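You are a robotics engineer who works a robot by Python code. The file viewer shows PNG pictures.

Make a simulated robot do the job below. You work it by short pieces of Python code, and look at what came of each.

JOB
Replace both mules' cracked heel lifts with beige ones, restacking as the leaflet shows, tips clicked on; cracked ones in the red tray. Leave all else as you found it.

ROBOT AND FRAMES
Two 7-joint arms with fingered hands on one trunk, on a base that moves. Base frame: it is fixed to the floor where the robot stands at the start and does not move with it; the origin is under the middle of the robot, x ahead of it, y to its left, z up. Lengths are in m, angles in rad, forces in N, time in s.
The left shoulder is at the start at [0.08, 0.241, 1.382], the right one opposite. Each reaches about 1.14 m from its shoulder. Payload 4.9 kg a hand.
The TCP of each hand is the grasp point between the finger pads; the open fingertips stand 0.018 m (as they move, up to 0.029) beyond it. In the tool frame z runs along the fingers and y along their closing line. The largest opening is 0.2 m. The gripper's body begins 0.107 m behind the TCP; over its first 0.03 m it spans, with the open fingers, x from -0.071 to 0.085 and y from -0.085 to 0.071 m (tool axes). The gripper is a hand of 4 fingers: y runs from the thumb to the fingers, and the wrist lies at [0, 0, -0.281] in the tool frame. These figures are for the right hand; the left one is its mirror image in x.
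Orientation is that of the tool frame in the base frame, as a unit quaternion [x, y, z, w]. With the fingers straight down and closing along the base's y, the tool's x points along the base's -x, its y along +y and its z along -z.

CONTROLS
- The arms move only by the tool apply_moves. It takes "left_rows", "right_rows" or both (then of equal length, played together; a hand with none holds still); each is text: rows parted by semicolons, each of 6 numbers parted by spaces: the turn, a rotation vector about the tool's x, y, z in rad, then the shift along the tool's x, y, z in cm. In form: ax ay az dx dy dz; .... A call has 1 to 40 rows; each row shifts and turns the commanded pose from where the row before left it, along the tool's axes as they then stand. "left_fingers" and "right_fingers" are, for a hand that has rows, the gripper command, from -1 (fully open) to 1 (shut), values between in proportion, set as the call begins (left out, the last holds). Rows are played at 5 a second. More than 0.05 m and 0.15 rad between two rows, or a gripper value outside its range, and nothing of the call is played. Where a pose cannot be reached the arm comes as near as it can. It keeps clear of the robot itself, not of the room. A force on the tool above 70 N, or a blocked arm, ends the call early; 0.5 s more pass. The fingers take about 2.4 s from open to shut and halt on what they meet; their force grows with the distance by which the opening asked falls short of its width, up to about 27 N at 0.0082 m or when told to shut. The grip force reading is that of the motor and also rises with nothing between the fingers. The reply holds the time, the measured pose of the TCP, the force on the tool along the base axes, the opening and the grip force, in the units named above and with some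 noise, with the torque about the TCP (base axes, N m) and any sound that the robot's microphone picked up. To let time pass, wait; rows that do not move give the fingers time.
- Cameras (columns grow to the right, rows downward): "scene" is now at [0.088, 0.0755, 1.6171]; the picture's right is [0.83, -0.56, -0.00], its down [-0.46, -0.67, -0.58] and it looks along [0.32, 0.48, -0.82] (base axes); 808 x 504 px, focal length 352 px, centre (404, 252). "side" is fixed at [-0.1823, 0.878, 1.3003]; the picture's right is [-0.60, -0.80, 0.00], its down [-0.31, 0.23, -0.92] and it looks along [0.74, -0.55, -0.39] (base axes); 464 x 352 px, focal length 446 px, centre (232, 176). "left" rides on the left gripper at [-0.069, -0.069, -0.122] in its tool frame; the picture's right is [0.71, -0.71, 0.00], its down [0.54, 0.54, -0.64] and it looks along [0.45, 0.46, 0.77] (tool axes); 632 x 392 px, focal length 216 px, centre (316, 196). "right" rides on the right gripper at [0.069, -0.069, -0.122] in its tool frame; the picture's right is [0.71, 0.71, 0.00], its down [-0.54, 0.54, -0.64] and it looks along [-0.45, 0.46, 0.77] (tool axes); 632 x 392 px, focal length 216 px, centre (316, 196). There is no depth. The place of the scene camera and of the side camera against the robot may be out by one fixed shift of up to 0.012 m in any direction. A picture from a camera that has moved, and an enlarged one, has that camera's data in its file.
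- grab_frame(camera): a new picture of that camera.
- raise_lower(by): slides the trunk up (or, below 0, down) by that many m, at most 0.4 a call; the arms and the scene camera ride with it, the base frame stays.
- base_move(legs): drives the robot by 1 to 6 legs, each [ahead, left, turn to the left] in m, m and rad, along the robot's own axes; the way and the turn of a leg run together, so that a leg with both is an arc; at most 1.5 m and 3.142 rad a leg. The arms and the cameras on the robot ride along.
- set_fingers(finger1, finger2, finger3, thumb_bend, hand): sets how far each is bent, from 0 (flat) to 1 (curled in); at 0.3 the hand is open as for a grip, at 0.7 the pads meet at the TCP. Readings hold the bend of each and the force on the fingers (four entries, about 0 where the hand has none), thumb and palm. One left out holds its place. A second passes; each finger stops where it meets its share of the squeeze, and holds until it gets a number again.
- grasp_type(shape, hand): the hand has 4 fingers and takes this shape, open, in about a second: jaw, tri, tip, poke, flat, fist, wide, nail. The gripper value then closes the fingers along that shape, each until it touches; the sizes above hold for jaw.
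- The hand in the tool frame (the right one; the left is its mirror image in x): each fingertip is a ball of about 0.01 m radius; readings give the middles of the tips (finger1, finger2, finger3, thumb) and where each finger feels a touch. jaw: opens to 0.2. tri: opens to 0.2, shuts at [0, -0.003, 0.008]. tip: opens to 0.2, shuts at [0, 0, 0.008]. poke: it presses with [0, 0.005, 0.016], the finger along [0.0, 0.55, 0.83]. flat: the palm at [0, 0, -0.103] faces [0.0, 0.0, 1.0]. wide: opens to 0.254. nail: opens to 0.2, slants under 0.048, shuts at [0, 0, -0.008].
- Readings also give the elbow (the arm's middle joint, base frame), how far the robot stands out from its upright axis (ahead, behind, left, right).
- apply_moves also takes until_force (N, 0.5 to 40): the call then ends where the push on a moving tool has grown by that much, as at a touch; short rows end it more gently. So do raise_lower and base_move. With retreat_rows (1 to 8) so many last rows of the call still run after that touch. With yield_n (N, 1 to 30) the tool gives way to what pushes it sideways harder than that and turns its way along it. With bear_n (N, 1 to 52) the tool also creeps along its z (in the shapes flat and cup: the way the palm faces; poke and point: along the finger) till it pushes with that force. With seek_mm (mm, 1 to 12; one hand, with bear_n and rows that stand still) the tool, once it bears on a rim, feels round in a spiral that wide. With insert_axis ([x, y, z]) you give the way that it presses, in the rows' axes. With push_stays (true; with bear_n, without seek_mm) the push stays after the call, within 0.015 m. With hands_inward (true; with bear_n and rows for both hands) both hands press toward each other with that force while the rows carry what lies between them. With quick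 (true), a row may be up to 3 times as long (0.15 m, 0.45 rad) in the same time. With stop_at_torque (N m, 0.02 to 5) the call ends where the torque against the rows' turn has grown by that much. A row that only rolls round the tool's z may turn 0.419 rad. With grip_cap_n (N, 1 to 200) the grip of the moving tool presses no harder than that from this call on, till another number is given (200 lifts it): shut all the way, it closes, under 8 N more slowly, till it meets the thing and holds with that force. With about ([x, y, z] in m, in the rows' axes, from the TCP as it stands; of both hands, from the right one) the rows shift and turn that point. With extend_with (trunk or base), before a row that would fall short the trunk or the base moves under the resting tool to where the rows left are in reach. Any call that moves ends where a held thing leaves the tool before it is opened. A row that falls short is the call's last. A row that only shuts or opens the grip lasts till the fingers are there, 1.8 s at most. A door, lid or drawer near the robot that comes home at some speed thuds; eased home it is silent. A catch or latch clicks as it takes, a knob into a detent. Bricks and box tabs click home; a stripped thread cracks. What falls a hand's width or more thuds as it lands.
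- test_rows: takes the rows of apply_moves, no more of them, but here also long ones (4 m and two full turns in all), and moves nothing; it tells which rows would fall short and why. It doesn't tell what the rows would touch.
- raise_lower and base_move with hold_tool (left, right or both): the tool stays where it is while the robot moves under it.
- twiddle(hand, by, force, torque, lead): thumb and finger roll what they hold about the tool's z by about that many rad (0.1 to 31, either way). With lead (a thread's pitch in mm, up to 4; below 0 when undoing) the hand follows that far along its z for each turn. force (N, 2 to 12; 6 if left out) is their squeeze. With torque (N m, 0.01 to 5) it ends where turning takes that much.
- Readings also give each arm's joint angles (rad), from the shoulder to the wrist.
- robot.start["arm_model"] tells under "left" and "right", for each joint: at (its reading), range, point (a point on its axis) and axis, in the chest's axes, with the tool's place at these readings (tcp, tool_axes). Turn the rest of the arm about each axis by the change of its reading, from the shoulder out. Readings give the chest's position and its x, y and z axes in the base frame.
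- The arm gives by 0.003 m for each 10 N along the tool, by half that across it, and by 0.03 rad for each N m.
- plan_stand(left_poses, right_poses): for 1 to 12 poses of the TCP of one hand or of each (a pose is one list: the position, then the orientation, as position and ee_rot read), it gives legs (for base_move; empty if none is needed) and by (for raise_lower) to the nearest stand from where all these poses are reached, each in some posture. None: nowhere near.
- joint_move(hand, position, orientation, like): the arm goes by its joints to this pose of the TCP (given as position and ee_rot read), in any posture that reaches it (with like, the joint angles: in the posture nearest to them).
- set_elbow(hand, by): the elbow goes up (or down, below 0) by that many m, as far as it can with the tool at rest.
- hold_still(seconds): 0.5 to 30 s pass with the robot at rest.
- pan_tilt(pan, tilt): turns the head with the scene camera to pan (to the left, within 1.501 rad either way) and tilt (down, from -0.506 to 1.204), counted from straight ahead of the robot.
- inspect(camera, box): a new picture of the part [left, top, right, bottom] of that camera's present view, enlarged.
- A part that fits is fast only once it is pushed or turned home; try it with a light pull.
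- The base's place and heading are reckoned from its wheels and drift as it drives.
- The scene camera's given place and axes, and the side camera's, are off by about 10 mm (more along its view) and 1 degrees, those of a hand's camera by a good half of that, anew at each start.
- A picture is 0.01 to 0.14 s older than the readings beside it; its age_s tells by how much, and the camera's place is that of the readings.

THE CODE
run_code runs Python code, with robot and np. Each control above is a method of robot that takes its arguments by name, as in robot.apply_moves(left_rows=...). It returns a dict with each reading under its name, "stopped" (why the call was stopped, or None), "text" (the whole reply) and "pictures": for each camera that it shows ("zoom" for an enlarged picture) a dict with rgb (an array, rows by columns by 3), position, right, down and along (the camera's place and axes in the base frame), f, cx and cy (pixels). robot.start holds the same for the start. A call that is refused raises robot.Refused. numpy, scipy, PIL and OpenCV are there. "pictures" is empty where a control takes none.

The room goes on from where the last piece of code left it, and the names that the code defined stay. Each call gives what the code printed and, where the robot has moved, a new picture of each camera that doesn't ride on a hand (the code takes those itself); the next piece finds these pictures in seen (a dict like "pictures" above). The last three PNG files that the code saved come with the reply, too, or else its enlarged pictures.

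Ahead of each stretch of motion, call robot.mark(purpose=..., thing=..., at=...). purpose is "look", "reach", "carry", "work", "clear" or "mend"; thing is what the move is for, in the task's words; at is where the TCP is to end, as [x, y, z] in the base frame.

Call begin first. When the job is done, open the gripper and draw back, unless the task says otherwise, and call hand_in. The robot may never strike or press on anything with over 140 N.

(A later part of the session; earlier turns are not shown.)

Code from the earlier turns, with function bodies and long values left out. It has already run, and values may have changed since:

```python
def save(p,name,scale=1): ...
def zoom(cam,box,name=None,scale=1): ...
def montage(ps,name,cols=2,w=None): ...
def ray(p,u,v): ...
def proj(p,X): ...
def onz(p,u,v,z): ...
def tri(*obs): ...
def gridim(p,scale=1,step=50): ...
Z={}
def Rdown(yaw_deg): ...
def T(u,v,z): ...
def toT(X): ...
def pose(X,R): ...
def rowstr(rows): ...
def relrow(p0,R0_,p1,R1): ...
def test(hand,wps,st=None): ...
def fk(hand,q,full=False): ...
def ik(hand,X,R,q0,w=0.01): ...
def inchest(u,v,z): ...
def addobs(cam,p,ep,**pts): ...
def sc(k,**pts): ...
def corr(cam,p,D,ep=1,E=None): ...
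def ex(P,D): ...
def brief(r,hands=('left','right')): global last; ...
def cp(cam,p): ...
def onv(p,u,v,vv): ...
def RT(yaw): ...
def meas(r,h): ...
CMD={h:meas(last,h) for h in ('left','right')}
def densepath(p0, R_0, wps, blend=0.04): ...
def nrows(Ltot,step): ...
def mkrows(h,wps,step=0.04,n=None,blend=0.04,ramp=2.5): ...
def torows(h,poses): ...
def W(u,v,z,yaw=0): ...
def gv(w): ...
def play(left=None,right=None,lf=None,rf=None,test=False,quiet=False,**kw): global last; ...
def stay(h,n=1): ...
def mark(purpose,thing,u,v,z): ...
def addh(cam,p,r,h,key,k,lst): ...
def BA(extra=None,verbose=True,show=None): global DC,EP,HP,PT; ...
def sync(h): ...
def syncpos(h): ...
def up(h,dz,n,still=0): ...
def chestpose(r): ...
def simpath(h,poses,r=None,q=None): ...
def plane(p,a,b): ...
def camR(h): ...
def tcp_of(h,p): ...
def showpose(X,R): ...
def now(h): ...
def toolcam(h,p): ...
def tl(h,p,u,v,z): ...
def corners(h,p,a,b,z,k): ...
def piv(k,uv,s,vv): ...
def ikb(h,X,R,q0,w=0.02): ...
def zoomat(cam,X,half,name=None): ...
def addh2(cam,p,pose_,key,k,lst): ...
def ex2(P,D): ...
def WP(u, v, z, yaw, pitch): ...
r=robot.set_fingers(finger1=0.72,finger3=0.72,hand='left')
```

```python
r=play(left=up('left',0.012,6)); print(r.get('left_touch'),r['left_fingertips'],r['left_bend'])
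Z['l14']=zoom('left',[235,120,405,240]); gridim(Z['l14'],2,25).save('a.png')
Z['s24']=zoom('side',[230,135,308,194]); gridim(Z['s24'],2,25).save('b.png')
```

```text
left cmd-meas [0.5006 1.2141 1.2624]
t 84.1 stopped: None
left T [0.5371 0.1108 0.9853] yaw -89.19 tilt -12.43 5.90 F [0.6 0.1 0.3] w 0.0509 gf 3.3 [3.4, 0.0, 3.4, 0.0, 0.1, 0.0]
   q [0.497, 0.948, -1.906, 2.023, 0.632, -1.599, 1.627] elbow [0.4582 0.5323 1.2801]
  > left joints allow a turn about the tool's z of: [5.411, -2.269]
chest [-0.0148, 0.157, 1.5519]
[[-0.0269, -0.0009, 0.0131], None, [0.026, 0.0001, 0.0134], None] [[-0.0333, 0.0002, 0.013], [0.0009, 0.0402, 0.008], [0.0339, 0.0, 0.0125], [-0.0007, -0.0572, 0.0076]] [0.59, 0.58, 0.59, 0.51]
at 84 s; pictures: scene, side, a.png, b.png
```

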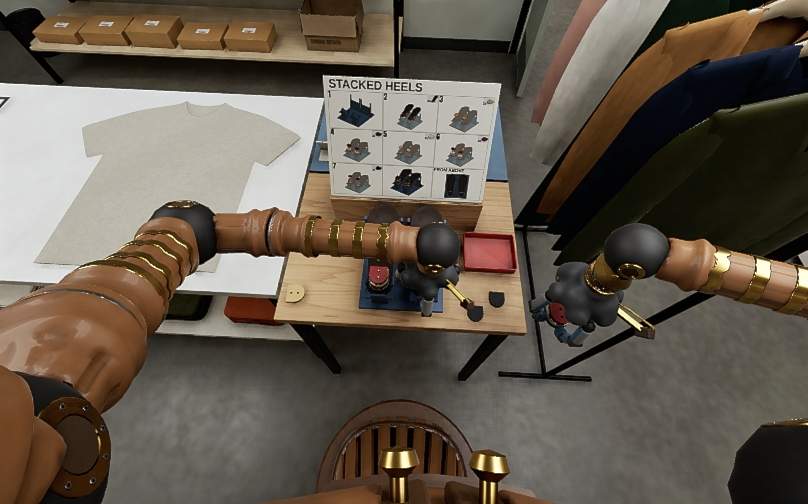

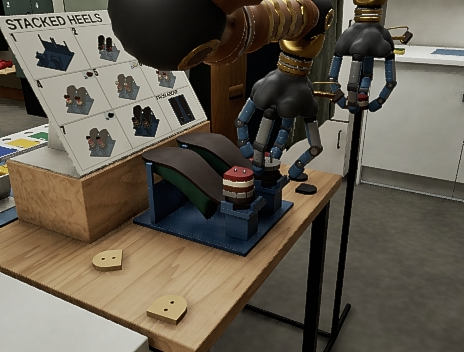

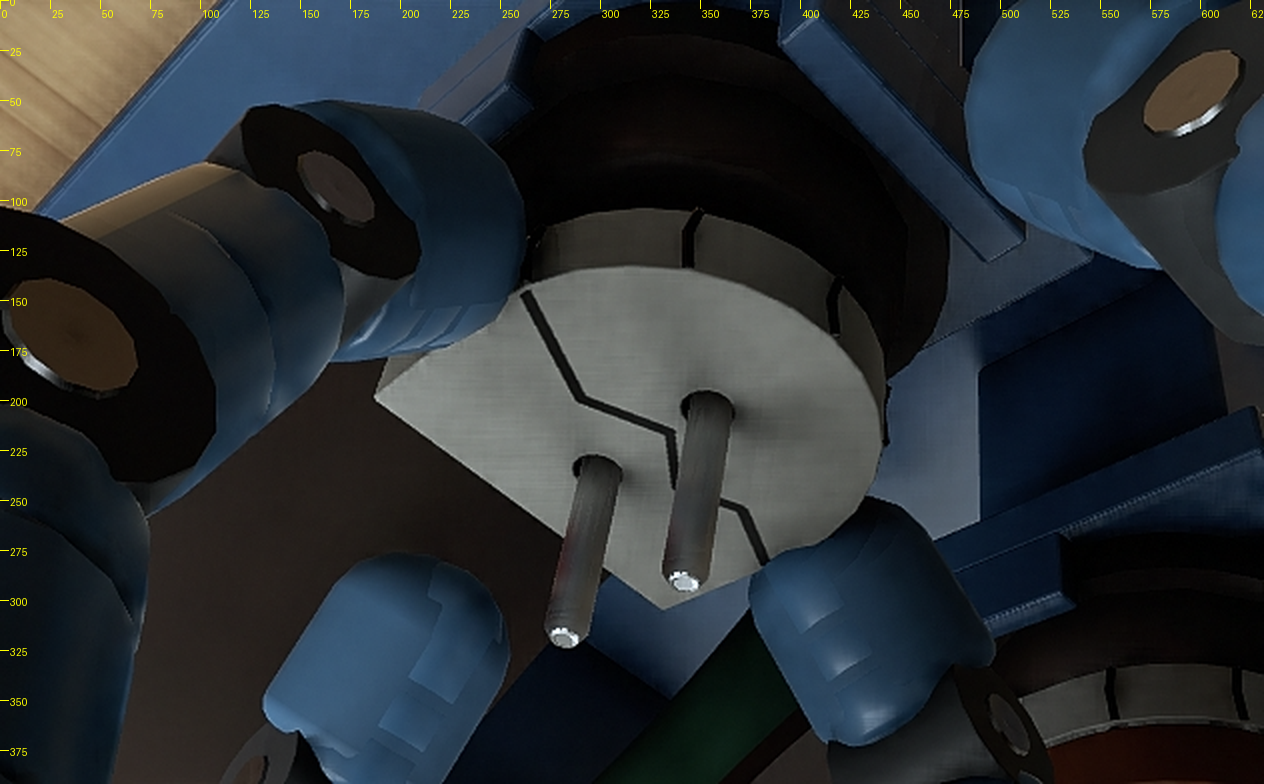

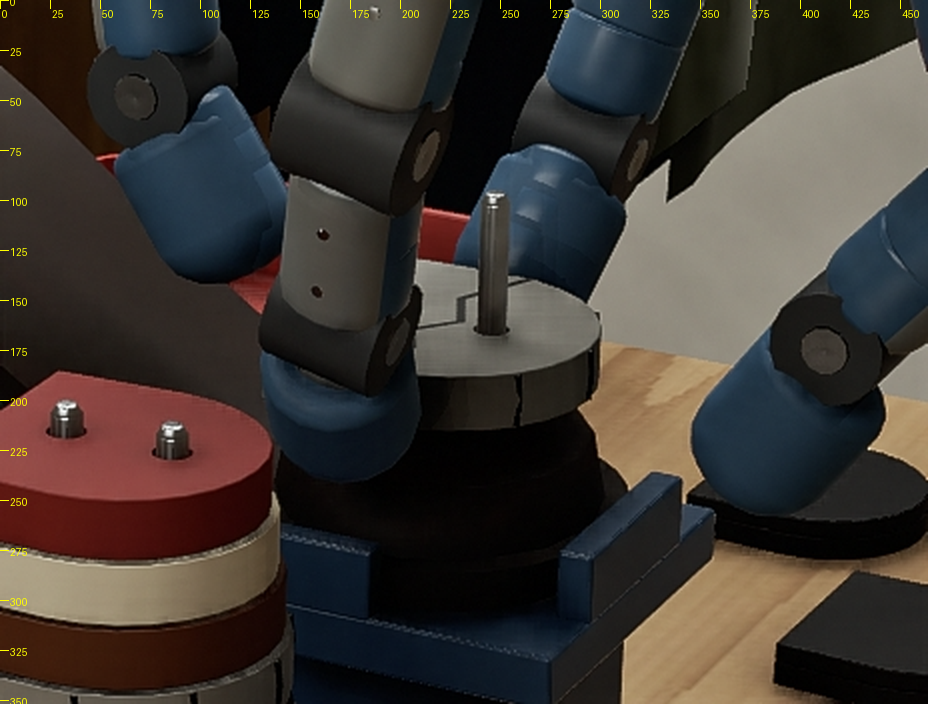

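```python
r=robot.set_fingers(finger1=0.72,finger3=0.72,hand='left'); last=r; print(r.get('left_touch'),r['left_fingertips'],r['left_finger forces'])
mark('carry','cracked lift of the right mule',0.692,-0.106,0.897)
r=play(left=up('left',0.042,12),until_force=3); print(r.get('left_touch'),r['left_fingertips'],r['left_bend'])
Z['l15']=zoom('left',[235,100,405,240]); gridim(Z['l15'],2,25).save('a.png')
Z['s25']=zoom('side',[230,120,308,179]); gridim(Z['s25'],2,25).save('b.png')
```

```text
[[-0.0256, -0.0002, 0.0149], None, [0.0265, -0.0002, 0.0154], None] [[-0.0332, -0.0001, 0.0151], [0.0009, 0.0402, 0.008], [0.0343, -0.0001, 0.014], [-0.0007, -0.0572, 0.0076]] [4.9, 0.1, 4.7, 0.0, 0.0, 0.0]
left cmd-meas [1.137  0.9227 1.3624]
t 87.8 stopped: None
left T [0.5364 0.1111 1.0272] yaw -89.19 tilt -12.43 5.90 F [-0.   0.2 -0.4] w 0.0508 gf 5.0 [4.8, 0.1, 4.9, 0.0, 0.0, 0.1]
   q [0.494, 0.967, -1.841, 2.087, 0.679, -1.674, 1.63] elbow [0.4674 0.5268 1.2869]
  > left joints allow a turn about the tool's z of: [5.411, -2.269]
chest [-0.0147, 0.157, 1.5519]
[[-0.0258, -0.0019, 0.0149], None, [0.0257, 0.0008, 0.0145], None] [[-0.0332, -0.0001, 0.0151], [0.0009, 0.0402, 0.008], [0.0343, -0.0001, 0.014], [-0.0007, -0.0572, 0.0076]] [0.59, 0.58, 0.58, 0.51]
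at 88 s; pictures: scene, side, a.png, b.png
```

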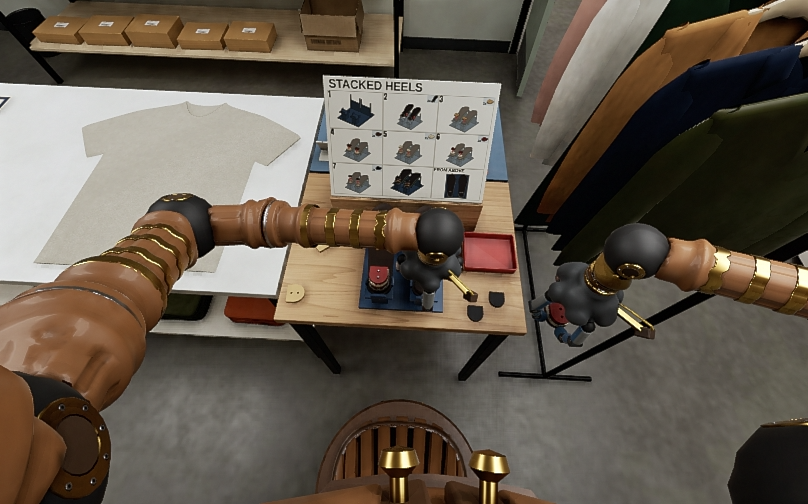

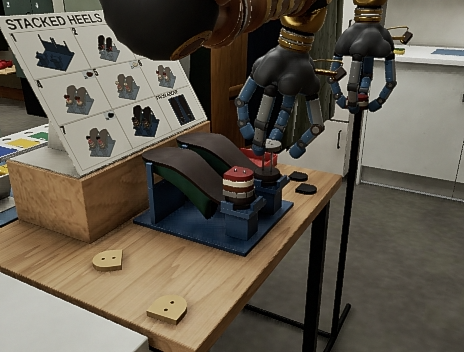

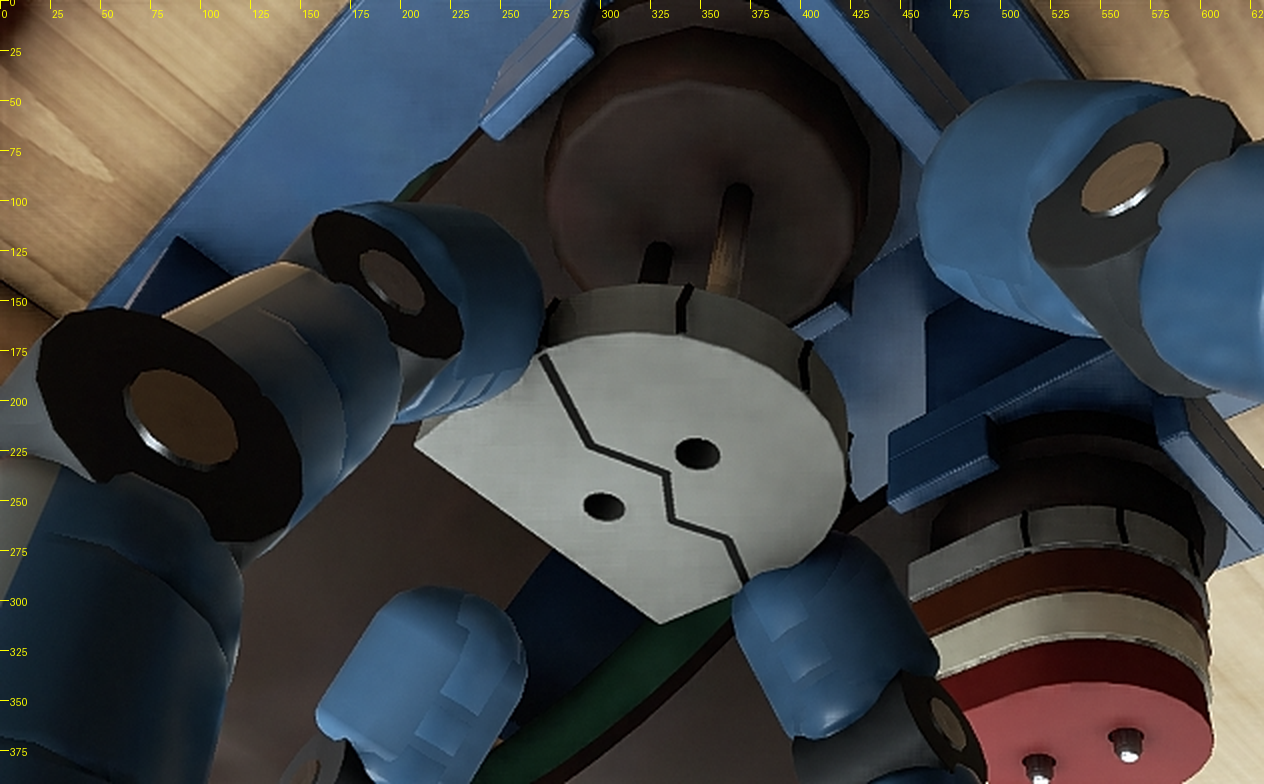

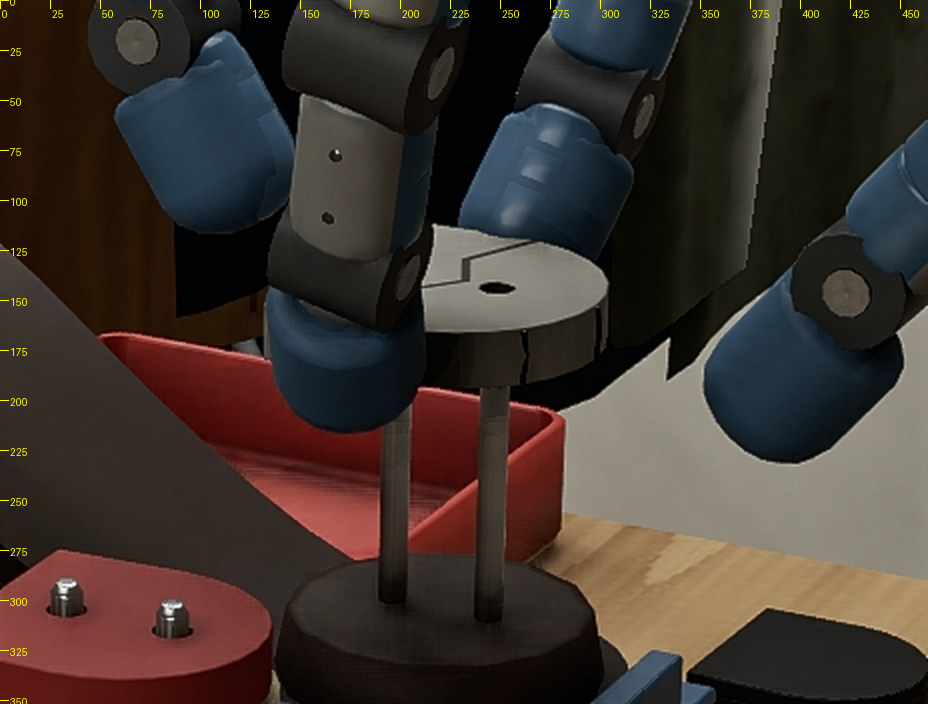

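```python
path=mkrows('left',[WP(0.5395,0.112,1.05,-90,-12),W(0.62,-0.06,1.055,-120),W(0.688,-0.103,1.0,-135),W(0.688,-0.103,0.925,-135)],step=0.033,blend=[0.02,0.06,0.04],ramp=3)
t=play(left=path,test=True); print(t)
for o in simpath('left',path)[::3]: print(*o)
if t.startswith('every'):
    r=play(left=path); now('left')
    Z['l16']=robot.grab_frame(camera='left')['pictures']['left']; save(Z['l16'],'a.png',2)
    Z['c6']=zoom('scene',[400,170,620,310]); save(Z['c6'],'b.png',1.5)
```

```text
every row is in reach
left fingertips at the last pose, as now bent (base frame): [[0.656, 0.162, 0.909], [0.705, 0.18, 0.916], [0.679, 0.224, 0.909], [0.614, 0.212, 0.916]]
[0.5376 0.112  1.0348] [0.4658 0.5267 1.2947] [ 0.4987  0.9763 -1.8264  2.0856  0.6995 -1.6742  1.6141] 6.7365215384585944e-06
[0.5574 0.071  1.0572] [0.493  0.4885 1.315 ] [ 0.3772  1.0197 -1.7033  1.9748  0.8547 -1.6626  1.4676] 3.120813376698188e-05
[0.5893 0.0043 1.0561] [0.5186 0.4214 1.3381] [ 0.1922  1.0711 -1.6071  1.7321  0.9974 -1.5923  1.2091] 3.698418428344296e-05
[ 0.626  -0.0581  1.0471] [0.5291 0.3487 1.3595] [ 0.0073  1.1191 -1.5381  1.4337  1.1184 -1.522   0.8921] 4.796535744976257e-05
[ 0.6771 -0.0961  1.0056] [0.5207 0.2865 1.3647] [-0.148   1.1298 -1.5081  1.0884  1.1796 -1.397   0.511 ] 6.712021376929883e-05
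[ 0.688  -0.103   0.9316] [0.4967 0.2474 1.3422] [-0.256   1.0736 -1.5039  0.8413  1.1867 -1.2696  0.3491] 2.8523308150819055e-05
left cmd-meas [ 2.8296 -0.1408  2.2   ]
t 91.9 stopped: None
left T [ 0.6852 -0.1029  0.9228] yaw -134.96 tilt 0.00 -0.00 F [-0.4  0.8 -0.8] w 0.0512 gf 5.4 [4.8, 0.0, 4.8, 0.0, 0.1, 0.0]
   q [-0.276, 1.068, -1.515, 0.848, 1.145, -1.281, 0.391] elbow [0.4938 0.246  1.3403]
  > left joints allow a turn about the tool's z of: [3.316, -2.793]
chest [-0.0149, 0.157, 1.5536]
left now T [ 0.6859 -0.1036  0.923 ] yaw -134.94  z-axis(u,v) deg 0.08 -0.06 | cmd-now mm [2.0927 0.5897 1.9622]
at 92 s; pictures: scene, side, a.png, b.png
```

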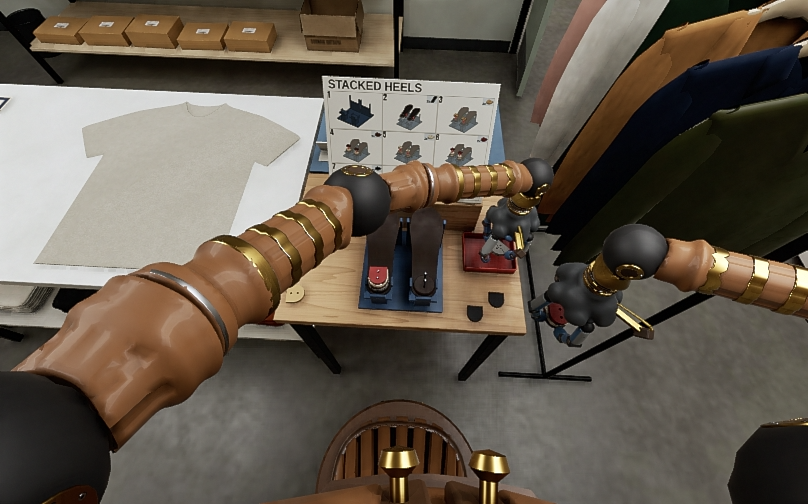

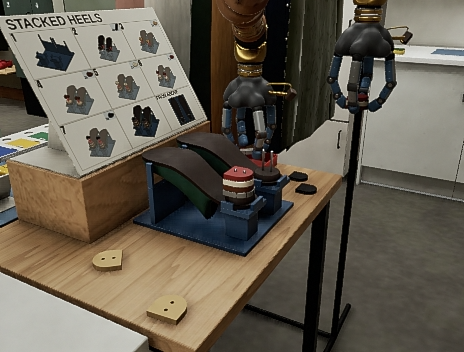

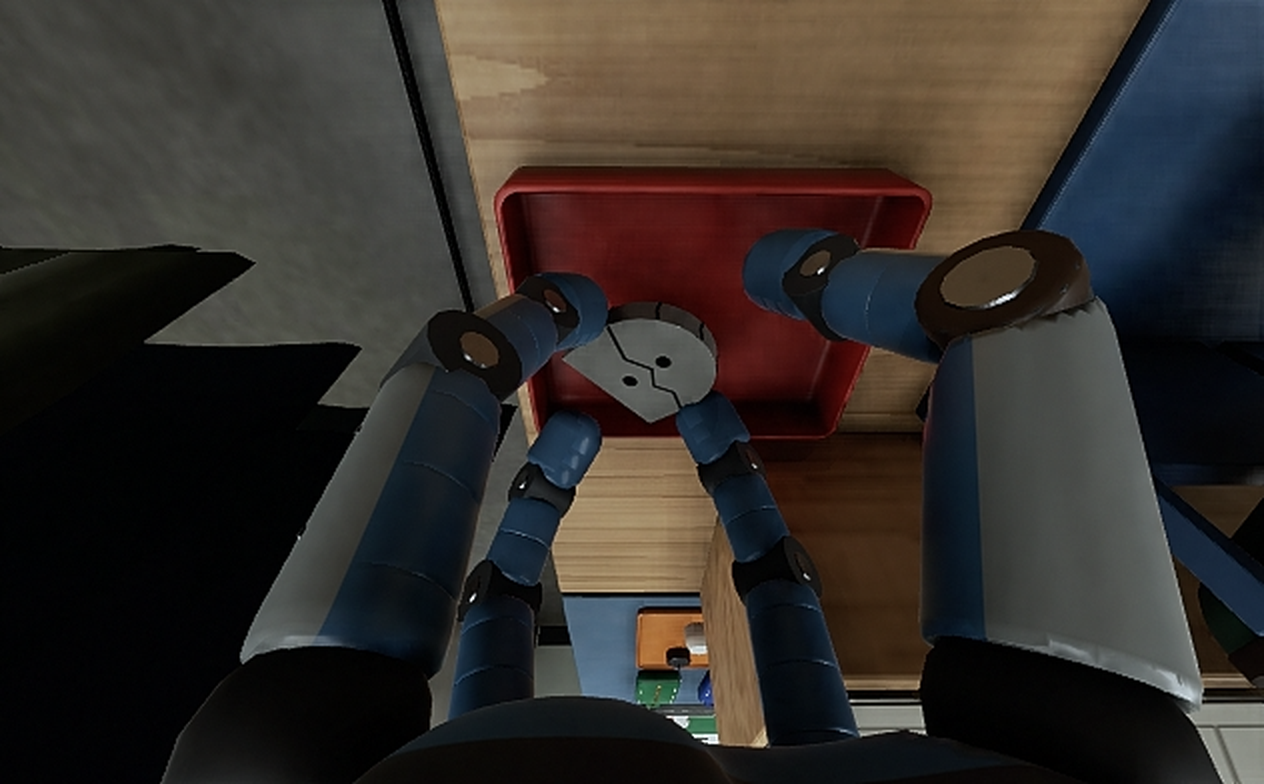

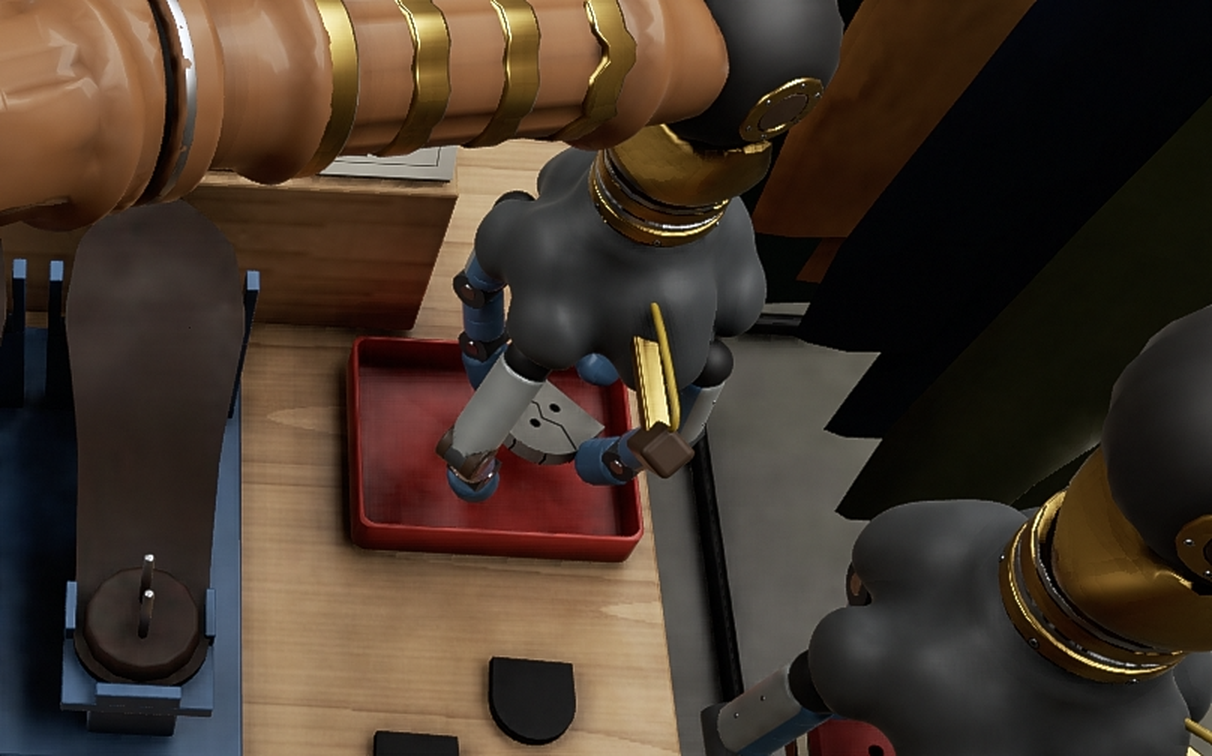

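```python
q=cp('left',Z['l16'])
for n,uv in dict(near=(700,195),far=(640,434),right=(508,250),left=(905,260)).items(): print(n,toT(onz(q,uv[0]/2,uv[1]/2,0.884)))
```

```text
near [ 0.6279 -0.0839  0.884 ]
far [ 0.7435 -0.1042  0.884 ]
right [ 0.6464 -0.1536  0.884 ]
left [ 0.6521 -0.0037  0.884 ]
at 92 s; pictures: none, as the robot has not moved
```

```python
r=play(left=mkrows('left',[W(0.689,-0.102,0.896,-135)],step=0.012),until_force=3)
mark('clear','cracked lift of the right mule',0.689,-0.102,0.96)
r=play(left=stay('left',1),lf=gv(0.060),grip_cap_n=8)
Z['l17']=zoom('left',[200,60,500,260]); save(Z['l17'],'a.png',2)
```

```text
left cmd-meas [ 0.7809 -0.2746  0.8   ]
t 94.5 stopped: None
left T [ 0.6882 -0.1017  0.8952] yaw -134.96 tilt 0.00 -0.00 F [ 0.2 -0.5 -0.1] w 0.0512 gf 4.9 [4.8, 0.1, 4.8, 0.0, 0.0, 0.0]
   q [-0.321, 1.04, -1.496, 0.744, 1.143, -1.232, 0.337] elbow [0.4815 0.2317 1.3325]
  > left joints allow a turn about the tool's z of: [3.316, -2.793]
chest [-0.0149, 0.1566, 1.5536]
left cmd-meas [ 0.7809 -0.2746  0.9   ]
t 95.2 stopped: None
left T [ 0.6882 -0.1017  0.8951] yaw -134.96 tilt 0.00 -0.00 F [-0.5  0.1  0.7] w 0.0489 gf 0.0 [2.3, 0.1, 2.4, 0.0, 0.0, 0.0]
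   q [-0.321, 1.04, -1.496, 0.744, 1.143, -1.232, 0.337] elbow [0.482  0.2316 1.3302]
  > left joints allow a turn about the tool's z of: [3.316, -2.793]
chest [-0.0149, 0.1566, 1.5536]
at 95 s; pictures: scene, side, a.png
```

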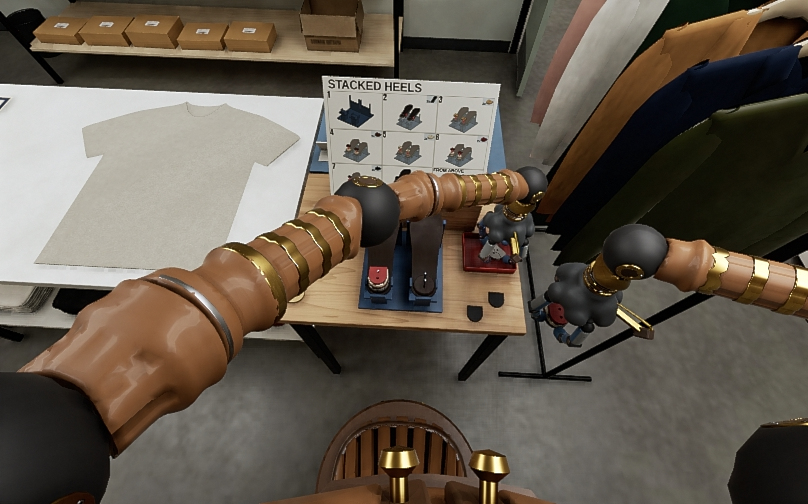

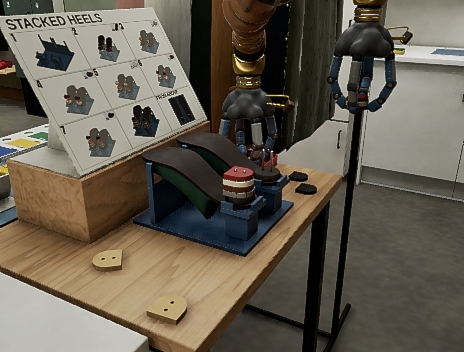

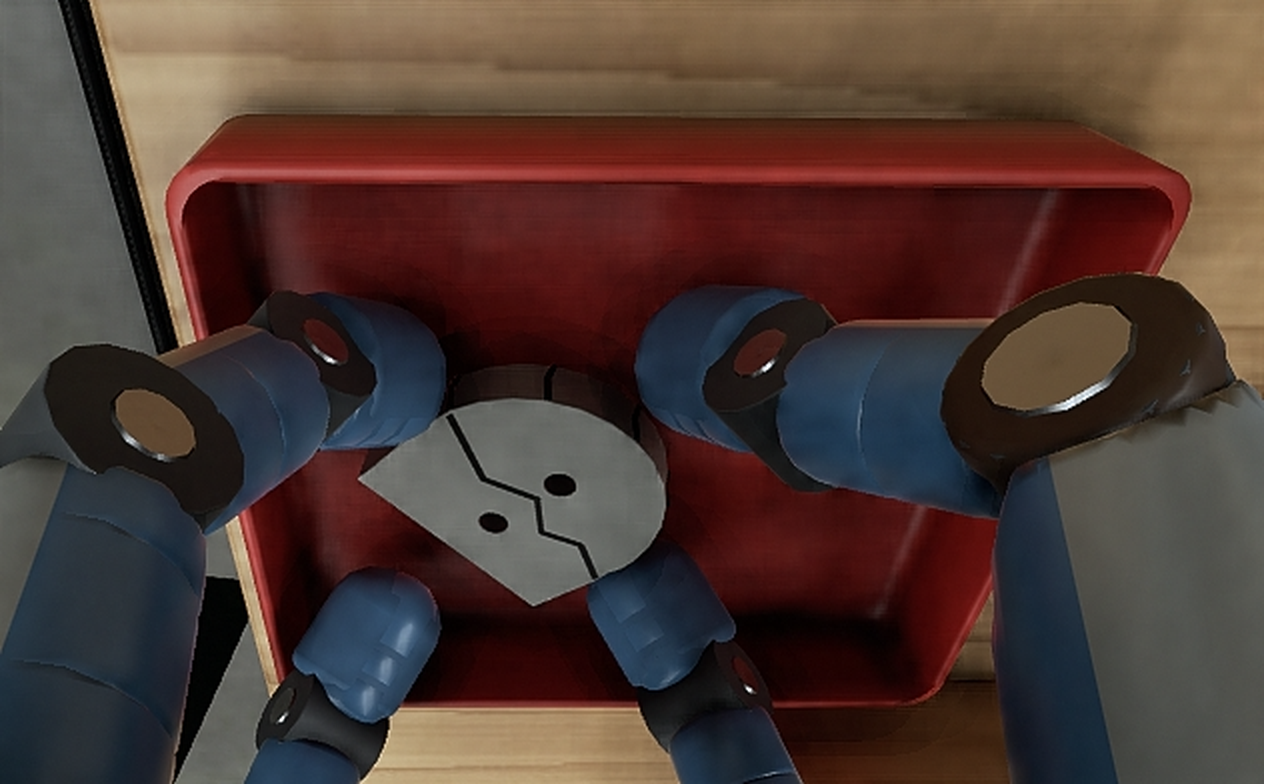

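```python
print(last['left_fingertips'],last.get('left_touch'),last['left_bend'],last['left_shape'])
r=robot.hold_still(seconds=0.6); brief(r,['left']); print(r['left_fingertips'],r.get('left_touch'),r['left_bend'])
Z['l17']=zoom('left',[200,60,500,260]); save(Z['l17'],'a.png',1.5)
```

```text
[[-0.0339, 0.0001, 0.0127], [0.0009, 0.0402, 0.008], [0.0344, -0.0002, 0.0132], [0.0, -0.0409, 0.008]] [[-0.0261, -0.001, 0.0137], None, [0.0262, 0.0001, 0.0129], None] [0.59, 0.58, 0.59, 0.58] jaw
t 96.0 stopped: None
left T [ 0.6883 -0.1018  0.8952] yaw -134.96 tilt 0.00 -0.00 F [ 0.8 -0.6  0.1] w 0.0606 gf 0.0 [0.0, 0.0, 0.1, 0.0, 0.0, 0.1]
   q [-0.321, 1.04, -1.496, 0.744, 1.143, -1.232, 0.337] elbow [0.482  0.2316 1.3302]
chest [-0.0149, 0.1566, 1.5536]
[[-0.0402, -0.0001, 0.0085], [0.0009, 0.0402, 0.008], [0.0403, 0.0003, 0.0079], [0.0003, -0.0392, 0.0076]] None [0.58, 0.58, 0.58, 0.58]
at 96 s; pictures: scene, side, a.png
```

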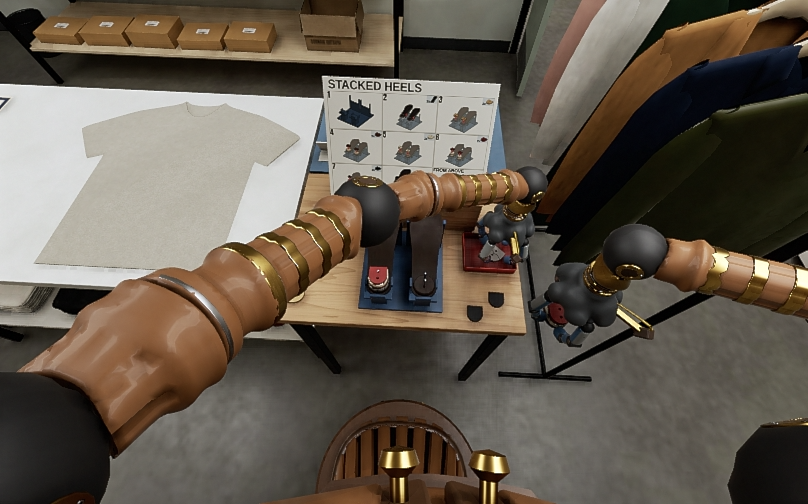

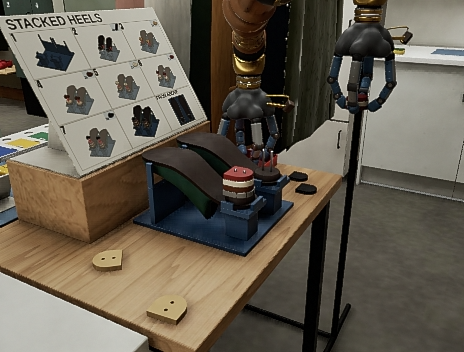

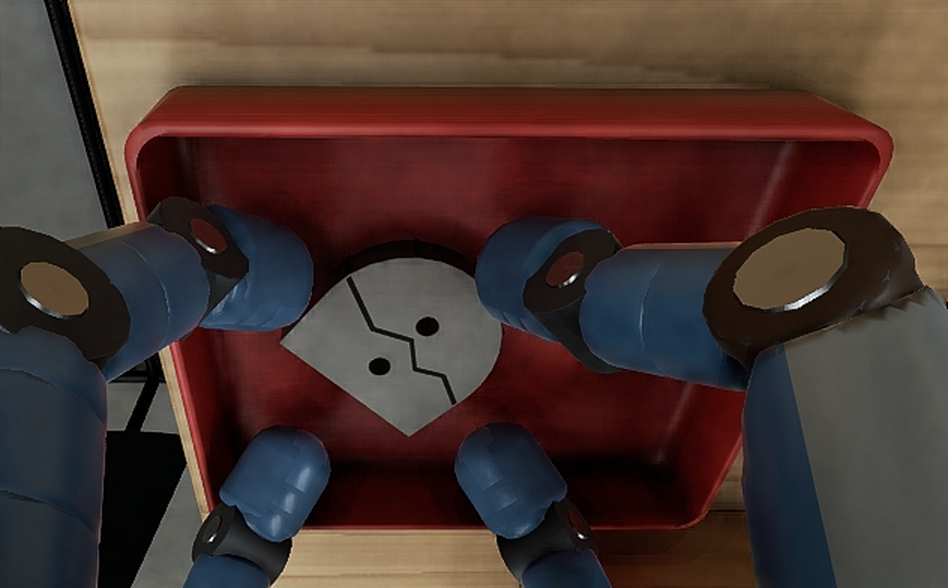

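```python
q=cp('left',Z['l1A']);q2=cp('side',Z['sA'])
print('box',toT(onz(q,221/1.5,440/1.5,0.8585)),toT(onz(q,0,301/1.5,0.8585)),toT(onz(q2,124,83,0.8585)),tri((q,221/1.5,440/1.5),(q2,124,83)))
for n,uv in dict(hf=(506,325.5),hr=(508.5,388.5)).items(): print(n,toT(onz(q,uv[0]/1.5,uv[1]/1.5,0.8685)))
print(toT(onz(q2,264.8,168.8,0.8685)),toT(onz(q2,199.8,175.3,0.8685)))
p=zoom('side',[60,150,138,209]); Z['sBox']=p; gridim(p,2,25).save('a.png')
q=cp('left',Z['l1'])
print('box top corner',toT(tri((q,333/1.5,364/1.5),(cp('side',seen['side']),88,182))[0]))
```

```text
box [0.7739 0.3798 0.8585] [0.7732 0.3217 0.8585] [0.7755 0.3786 0.8585] (array([0.5455, 0.6674, 0.8593]), [0.0004, 0.0004])
hf [0.6924 0.4048 0.8685]
hr [0.7062 0.416  0.8685]
[0.6925 0.4052 0.8685] [0.7066 0.4166 0.8685]
box top corner [0.7645 0.3758 0.9881]
at 96 s; pictures: a.png
```

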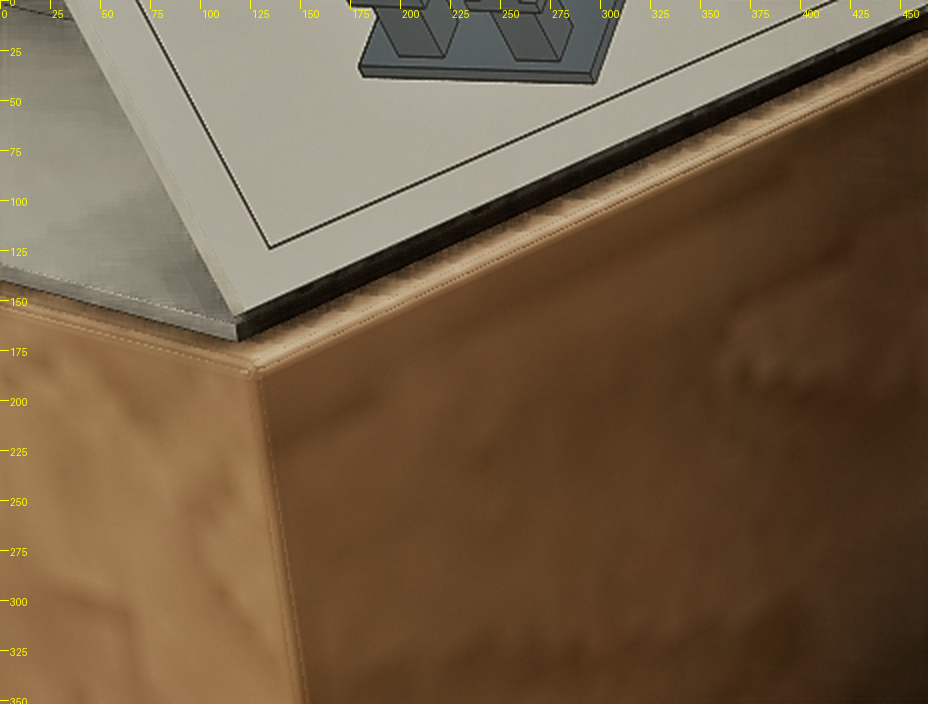

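```python
YA=-90-140.8
mark('reach','beige lift',0.7014,0.4123,0.878)
path=mkrows('left',[W(0.689,-0.102,1.0,-135),W(0.63,0.0,1.06,-155),W(0.63,0.37,1.06,-215),W(0.695,0.4123,1.0,YA),W(0.7005,0.4123,0.915,YA)],step=0.042,blend=[0.04,0.06,0.06,0.04],ramp=3)
print(len(path)); t=play(left=path,test=True); print(t)
for o in simpath('left',path)[::4]: print(*o)
if t.startswith('every'):
    r=play(left=path,lf=gv(0.062)); now('left')
    Z['l18']=zoom('left',[235,100,405,220]); gridim(Z['l18'],2.5,25).save('a.png')
    Z['s26']=zoom('side',[30,150,200,290]); gridim(Z['s26'],2,25).save('b.png')
```

```text
25
every row is in reach
left fingertips at the last pose, as now bent (base frame): [[0.428, 0.684, 0.906], [0.447, 0.63, 0.906], [0.5, 0.648, 0.906], [0.482, 0.702, 0.906]]
[ 0.689  -0.102   0.9045] [0.4817 0.2246 1.3352] [-0.3226  1.0504 -1.4877  0.7313  1.1544 -1.2396  0.318 ] 1.4197226127389506e-05
[ 0.6685 -0.0666  1.0208] [0.5273 0.3181 1.367 ] [-0.0684  1.1334 -1.5355  1.2242  1.1486 -1.4527  0.4048] 5.147168075851108e-05
[0.63   0.0481 1.06  ] [0.5333 0.4498 1.3777] [ 0.2532  1.1695 -1.6553  1.651   1.1655 -1.5204  0.1563] 2.416219033801642e-05
[0.63   0.1779 1.06  ] [0.505  0.5693 1.3985] [ 0.5448  1.2299 -1.7799  1.8424  1.187  -1.4678 -0.2828] 2.6477933675178503e-05
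[0.63   0.3078 1.06  ] [0.4519 0.6708 1.4336] [ 0.8081  1.3211 -1.884   1.944   1.2212 -1.3781 -0.7946] 3.145141798026924e-05
[0.6784 0.4015 1.015 ] [0.4284 0.6987 1.4415] [ 0.8893  1.346  -1.9621  1.7649  1.2627 -1.2402 -1.4134] 4.673601311157609e-05
[0.7005 0.4123 0.915 ] [0.4351 0.6665 1.3882] [ 0.8243  1.2267 -2.0319  1.5288  1.2128 -1.1208 -1.5876] 4.5849769617500205e-06
left cmd-meas [ 2.2204 -1.3655  1.9   ]
t 102.3 stopped: None
left T [0.6983 0.4137 0.9131] yaw 129.27 tilt 0.20 0.16 F [ 0.1 -0.3  0.3] w 0.0616 gf 0.0 [0.0, 0.0, 0.0, 0.1, 0.0, 0.1]
   q [0.827, 1.243, -2.049, 1.559, 1.206, -1.117, -1.555] elbow [0.4392 0.6742 1.389 ]
  > left joints allow a turn about the tool's z of: [1.396, -5.236]
chest [-0.0152, 0.1601, 1.5528]
left now T [0.6989 0.4128 0.9121] yaw 129.32  z-axis(u,v) deg -0.16 0.16 | cmd-now mm [ 1.6073 -0.5375  2.9479]
at 102 s; pictures: scene, side, a.png, b.png
```

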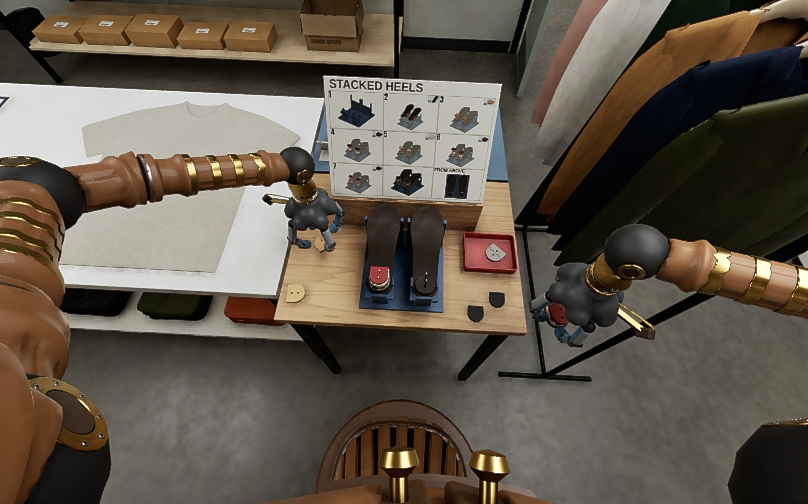

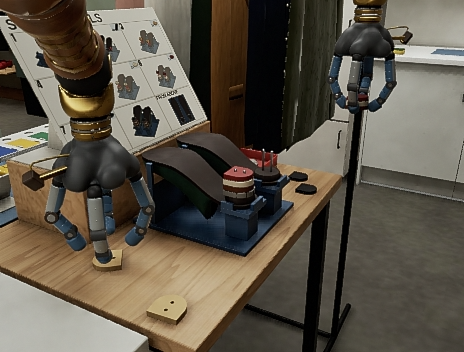

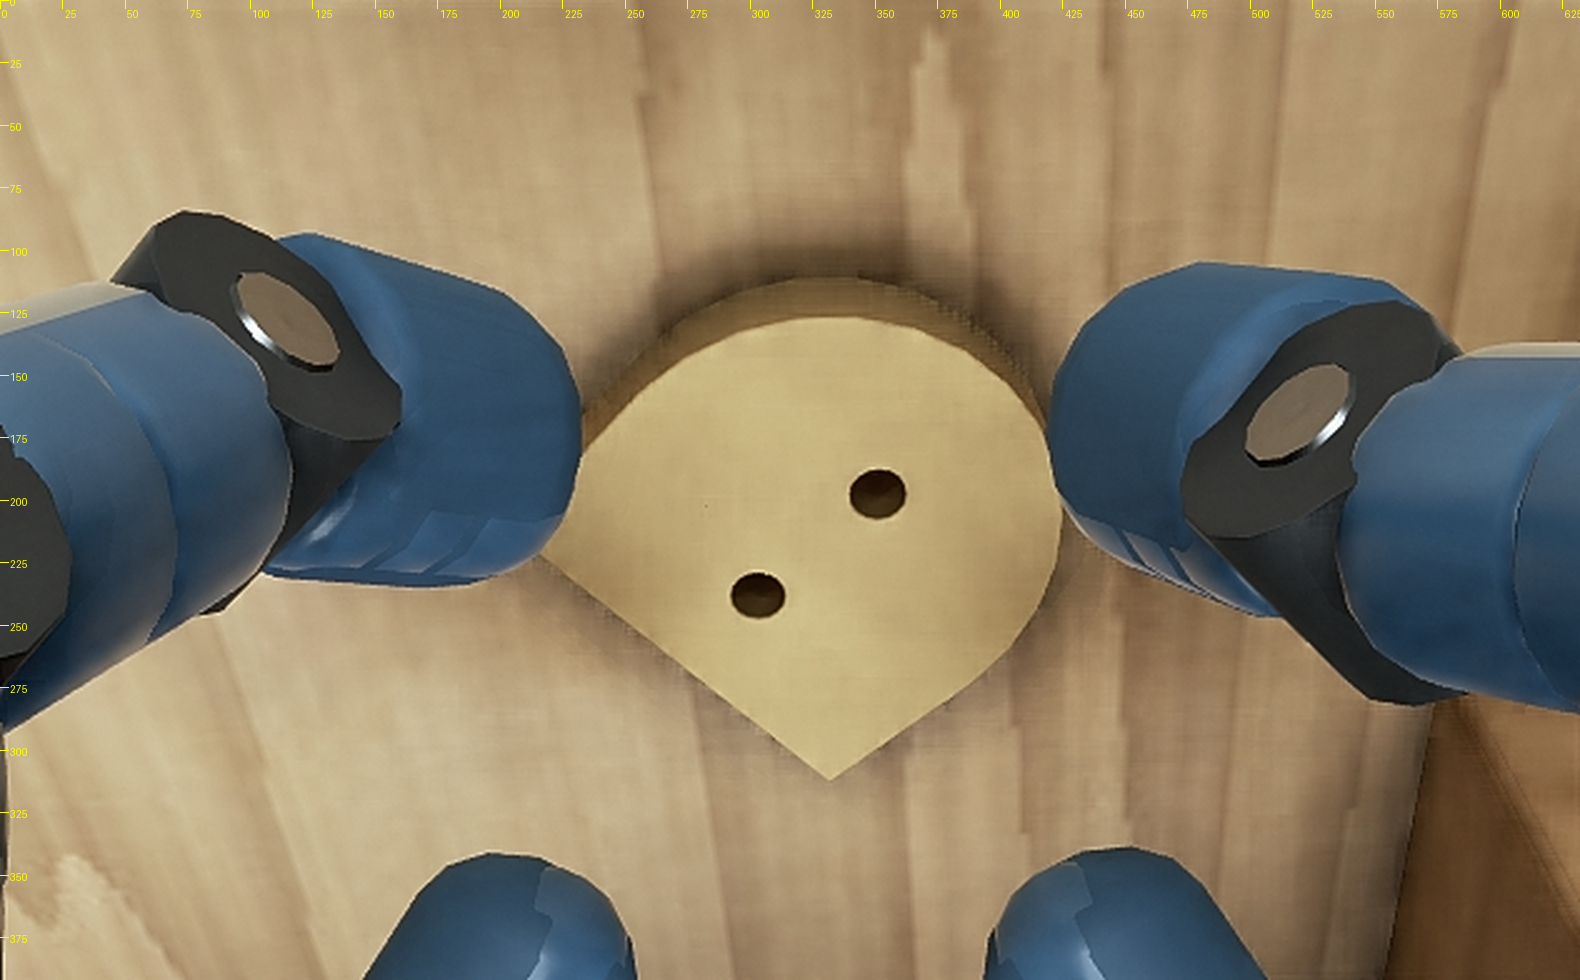

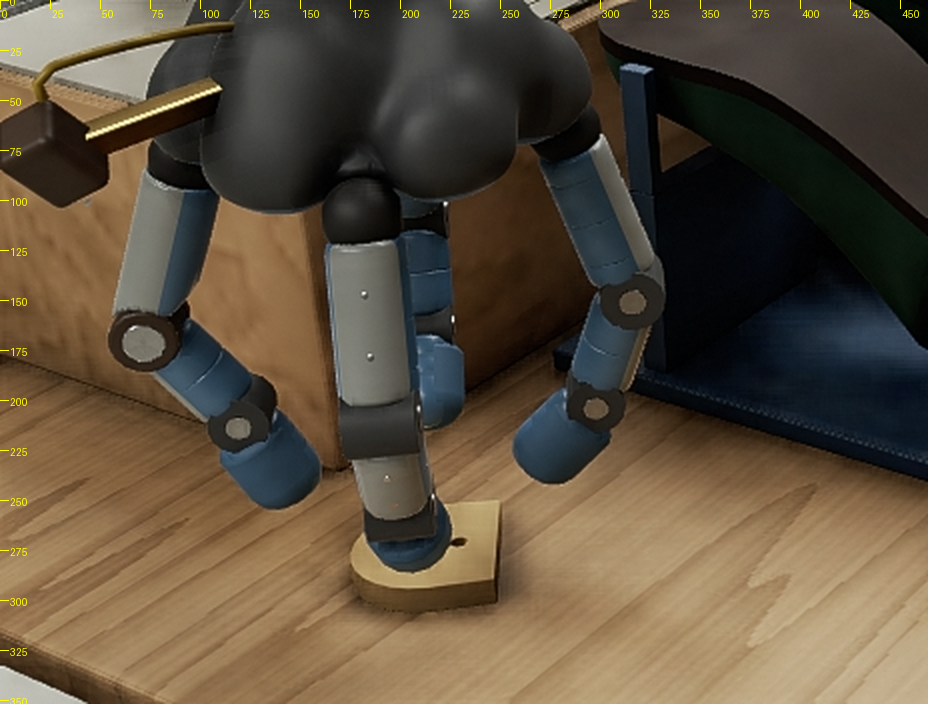

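```python
print('ref grey in hand'); mref,_=corners('left',Z['l5'],(695,413),(585,497),0.0105,2); corners('left',Z['l5'],(354,443),(652,651),0.0105,2)
m,d=corners('left',Z['l18'],(878,494),(758,595),0.9127-0.8685,2.5); corners('left',Z['l18'],(541,553),(829,781),0.9127-0.8685,2.5)
p,R=CMD['left']; dlt=R.apply([m[0]-0.0,m[1]-0.002,0]); print(toT(dlt))
```

```text
ref grey in hand
mid [-0.39  0.48 10.5 ] len 17.55 ang 91.39
mid [-0.78 21.92 10.5 ] len 48.97 ang -0.02
mid [ 2.01 -1.17 44.2 ] len 17.87 ang 90.71
mid [ 3.9  20.48 44.2 ] len 45.21 ang 0.64
[0.0037 0.0004 0.    ]
at 102 s; pictures: none, as the robot has not moved
```

```python
x,y=0.7005+0.0035,0.4123+0.0004
path=[W(0.7005+0.0035*min(1,(i+1)/3),y,z,YA) for i,z in enumerate([0.910,0.905,0.900,0.895,0.890,0.886,0.883,0.881,0.879,0.877,0.875])]
def stopfix(h,line_pose):
    # after a force stop the commanded pose lies on the row's line
    X=toT(last[h+'_position']);P=toT(line_pose[0]);CMD[h]=(T(P[0],P[1],X[2]),line_pose[1])
r=play(left=path,until_force=3); print(r.get('left_touch'),r['left_fingertips'])
if r['stopped']: stopfix('left',path[-1])
now('left')
Z['l19']=zoom('left',[235,120,405,240]); gridim(Z['l19'],2,25).save('a.png')
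```

```text
left cmd-meas [0. 0. 0.]
t 104.9 stopped: stopped in row 10 (left hand): the force on the tool changed by as much as was asked; the commanded pose now lies on the row's line, as far along as the tool got
left T [0.7027 0.413  0.8795] yaw 129.27 tilt 0.20 0.16 F [ 0.4 -0.3  0. ] w 0.0623 gf 0.1 [0.1, 0.0, 0.1, 0.0, 0.1, 0.1]
   q [0.798, 1.197, -2.065, 1.477, 1.196, -1.077, -1.583] elbow [0.4396 0.6598 1.3745]
  > left joints allow a turn about the tool's z of: [1.396, -5.236]
  > stopped in row 10 (left hand): the force on the tool changed by as much as was asked; the commanded pose now lies on the row's line, as far along as the tool got
chest [-0.0149, 0.1603, 1.5529]
None [[-0.0411, -0.0007, 0.0085], [-0.0007, 0.0411, 0.0083], [0.0411, -0.0002, 0.0071], [0.0004, -0.0403, 0.0077]]
left now T [0.7032 0.4137 0.8817] yaw 129.29  z-axis(u,v) deg -0.25 0.05 | cmd-now mm [ 0.7831 -0.9903 -2.1643]
at 105 s; pictures: scene, side, a.png
```

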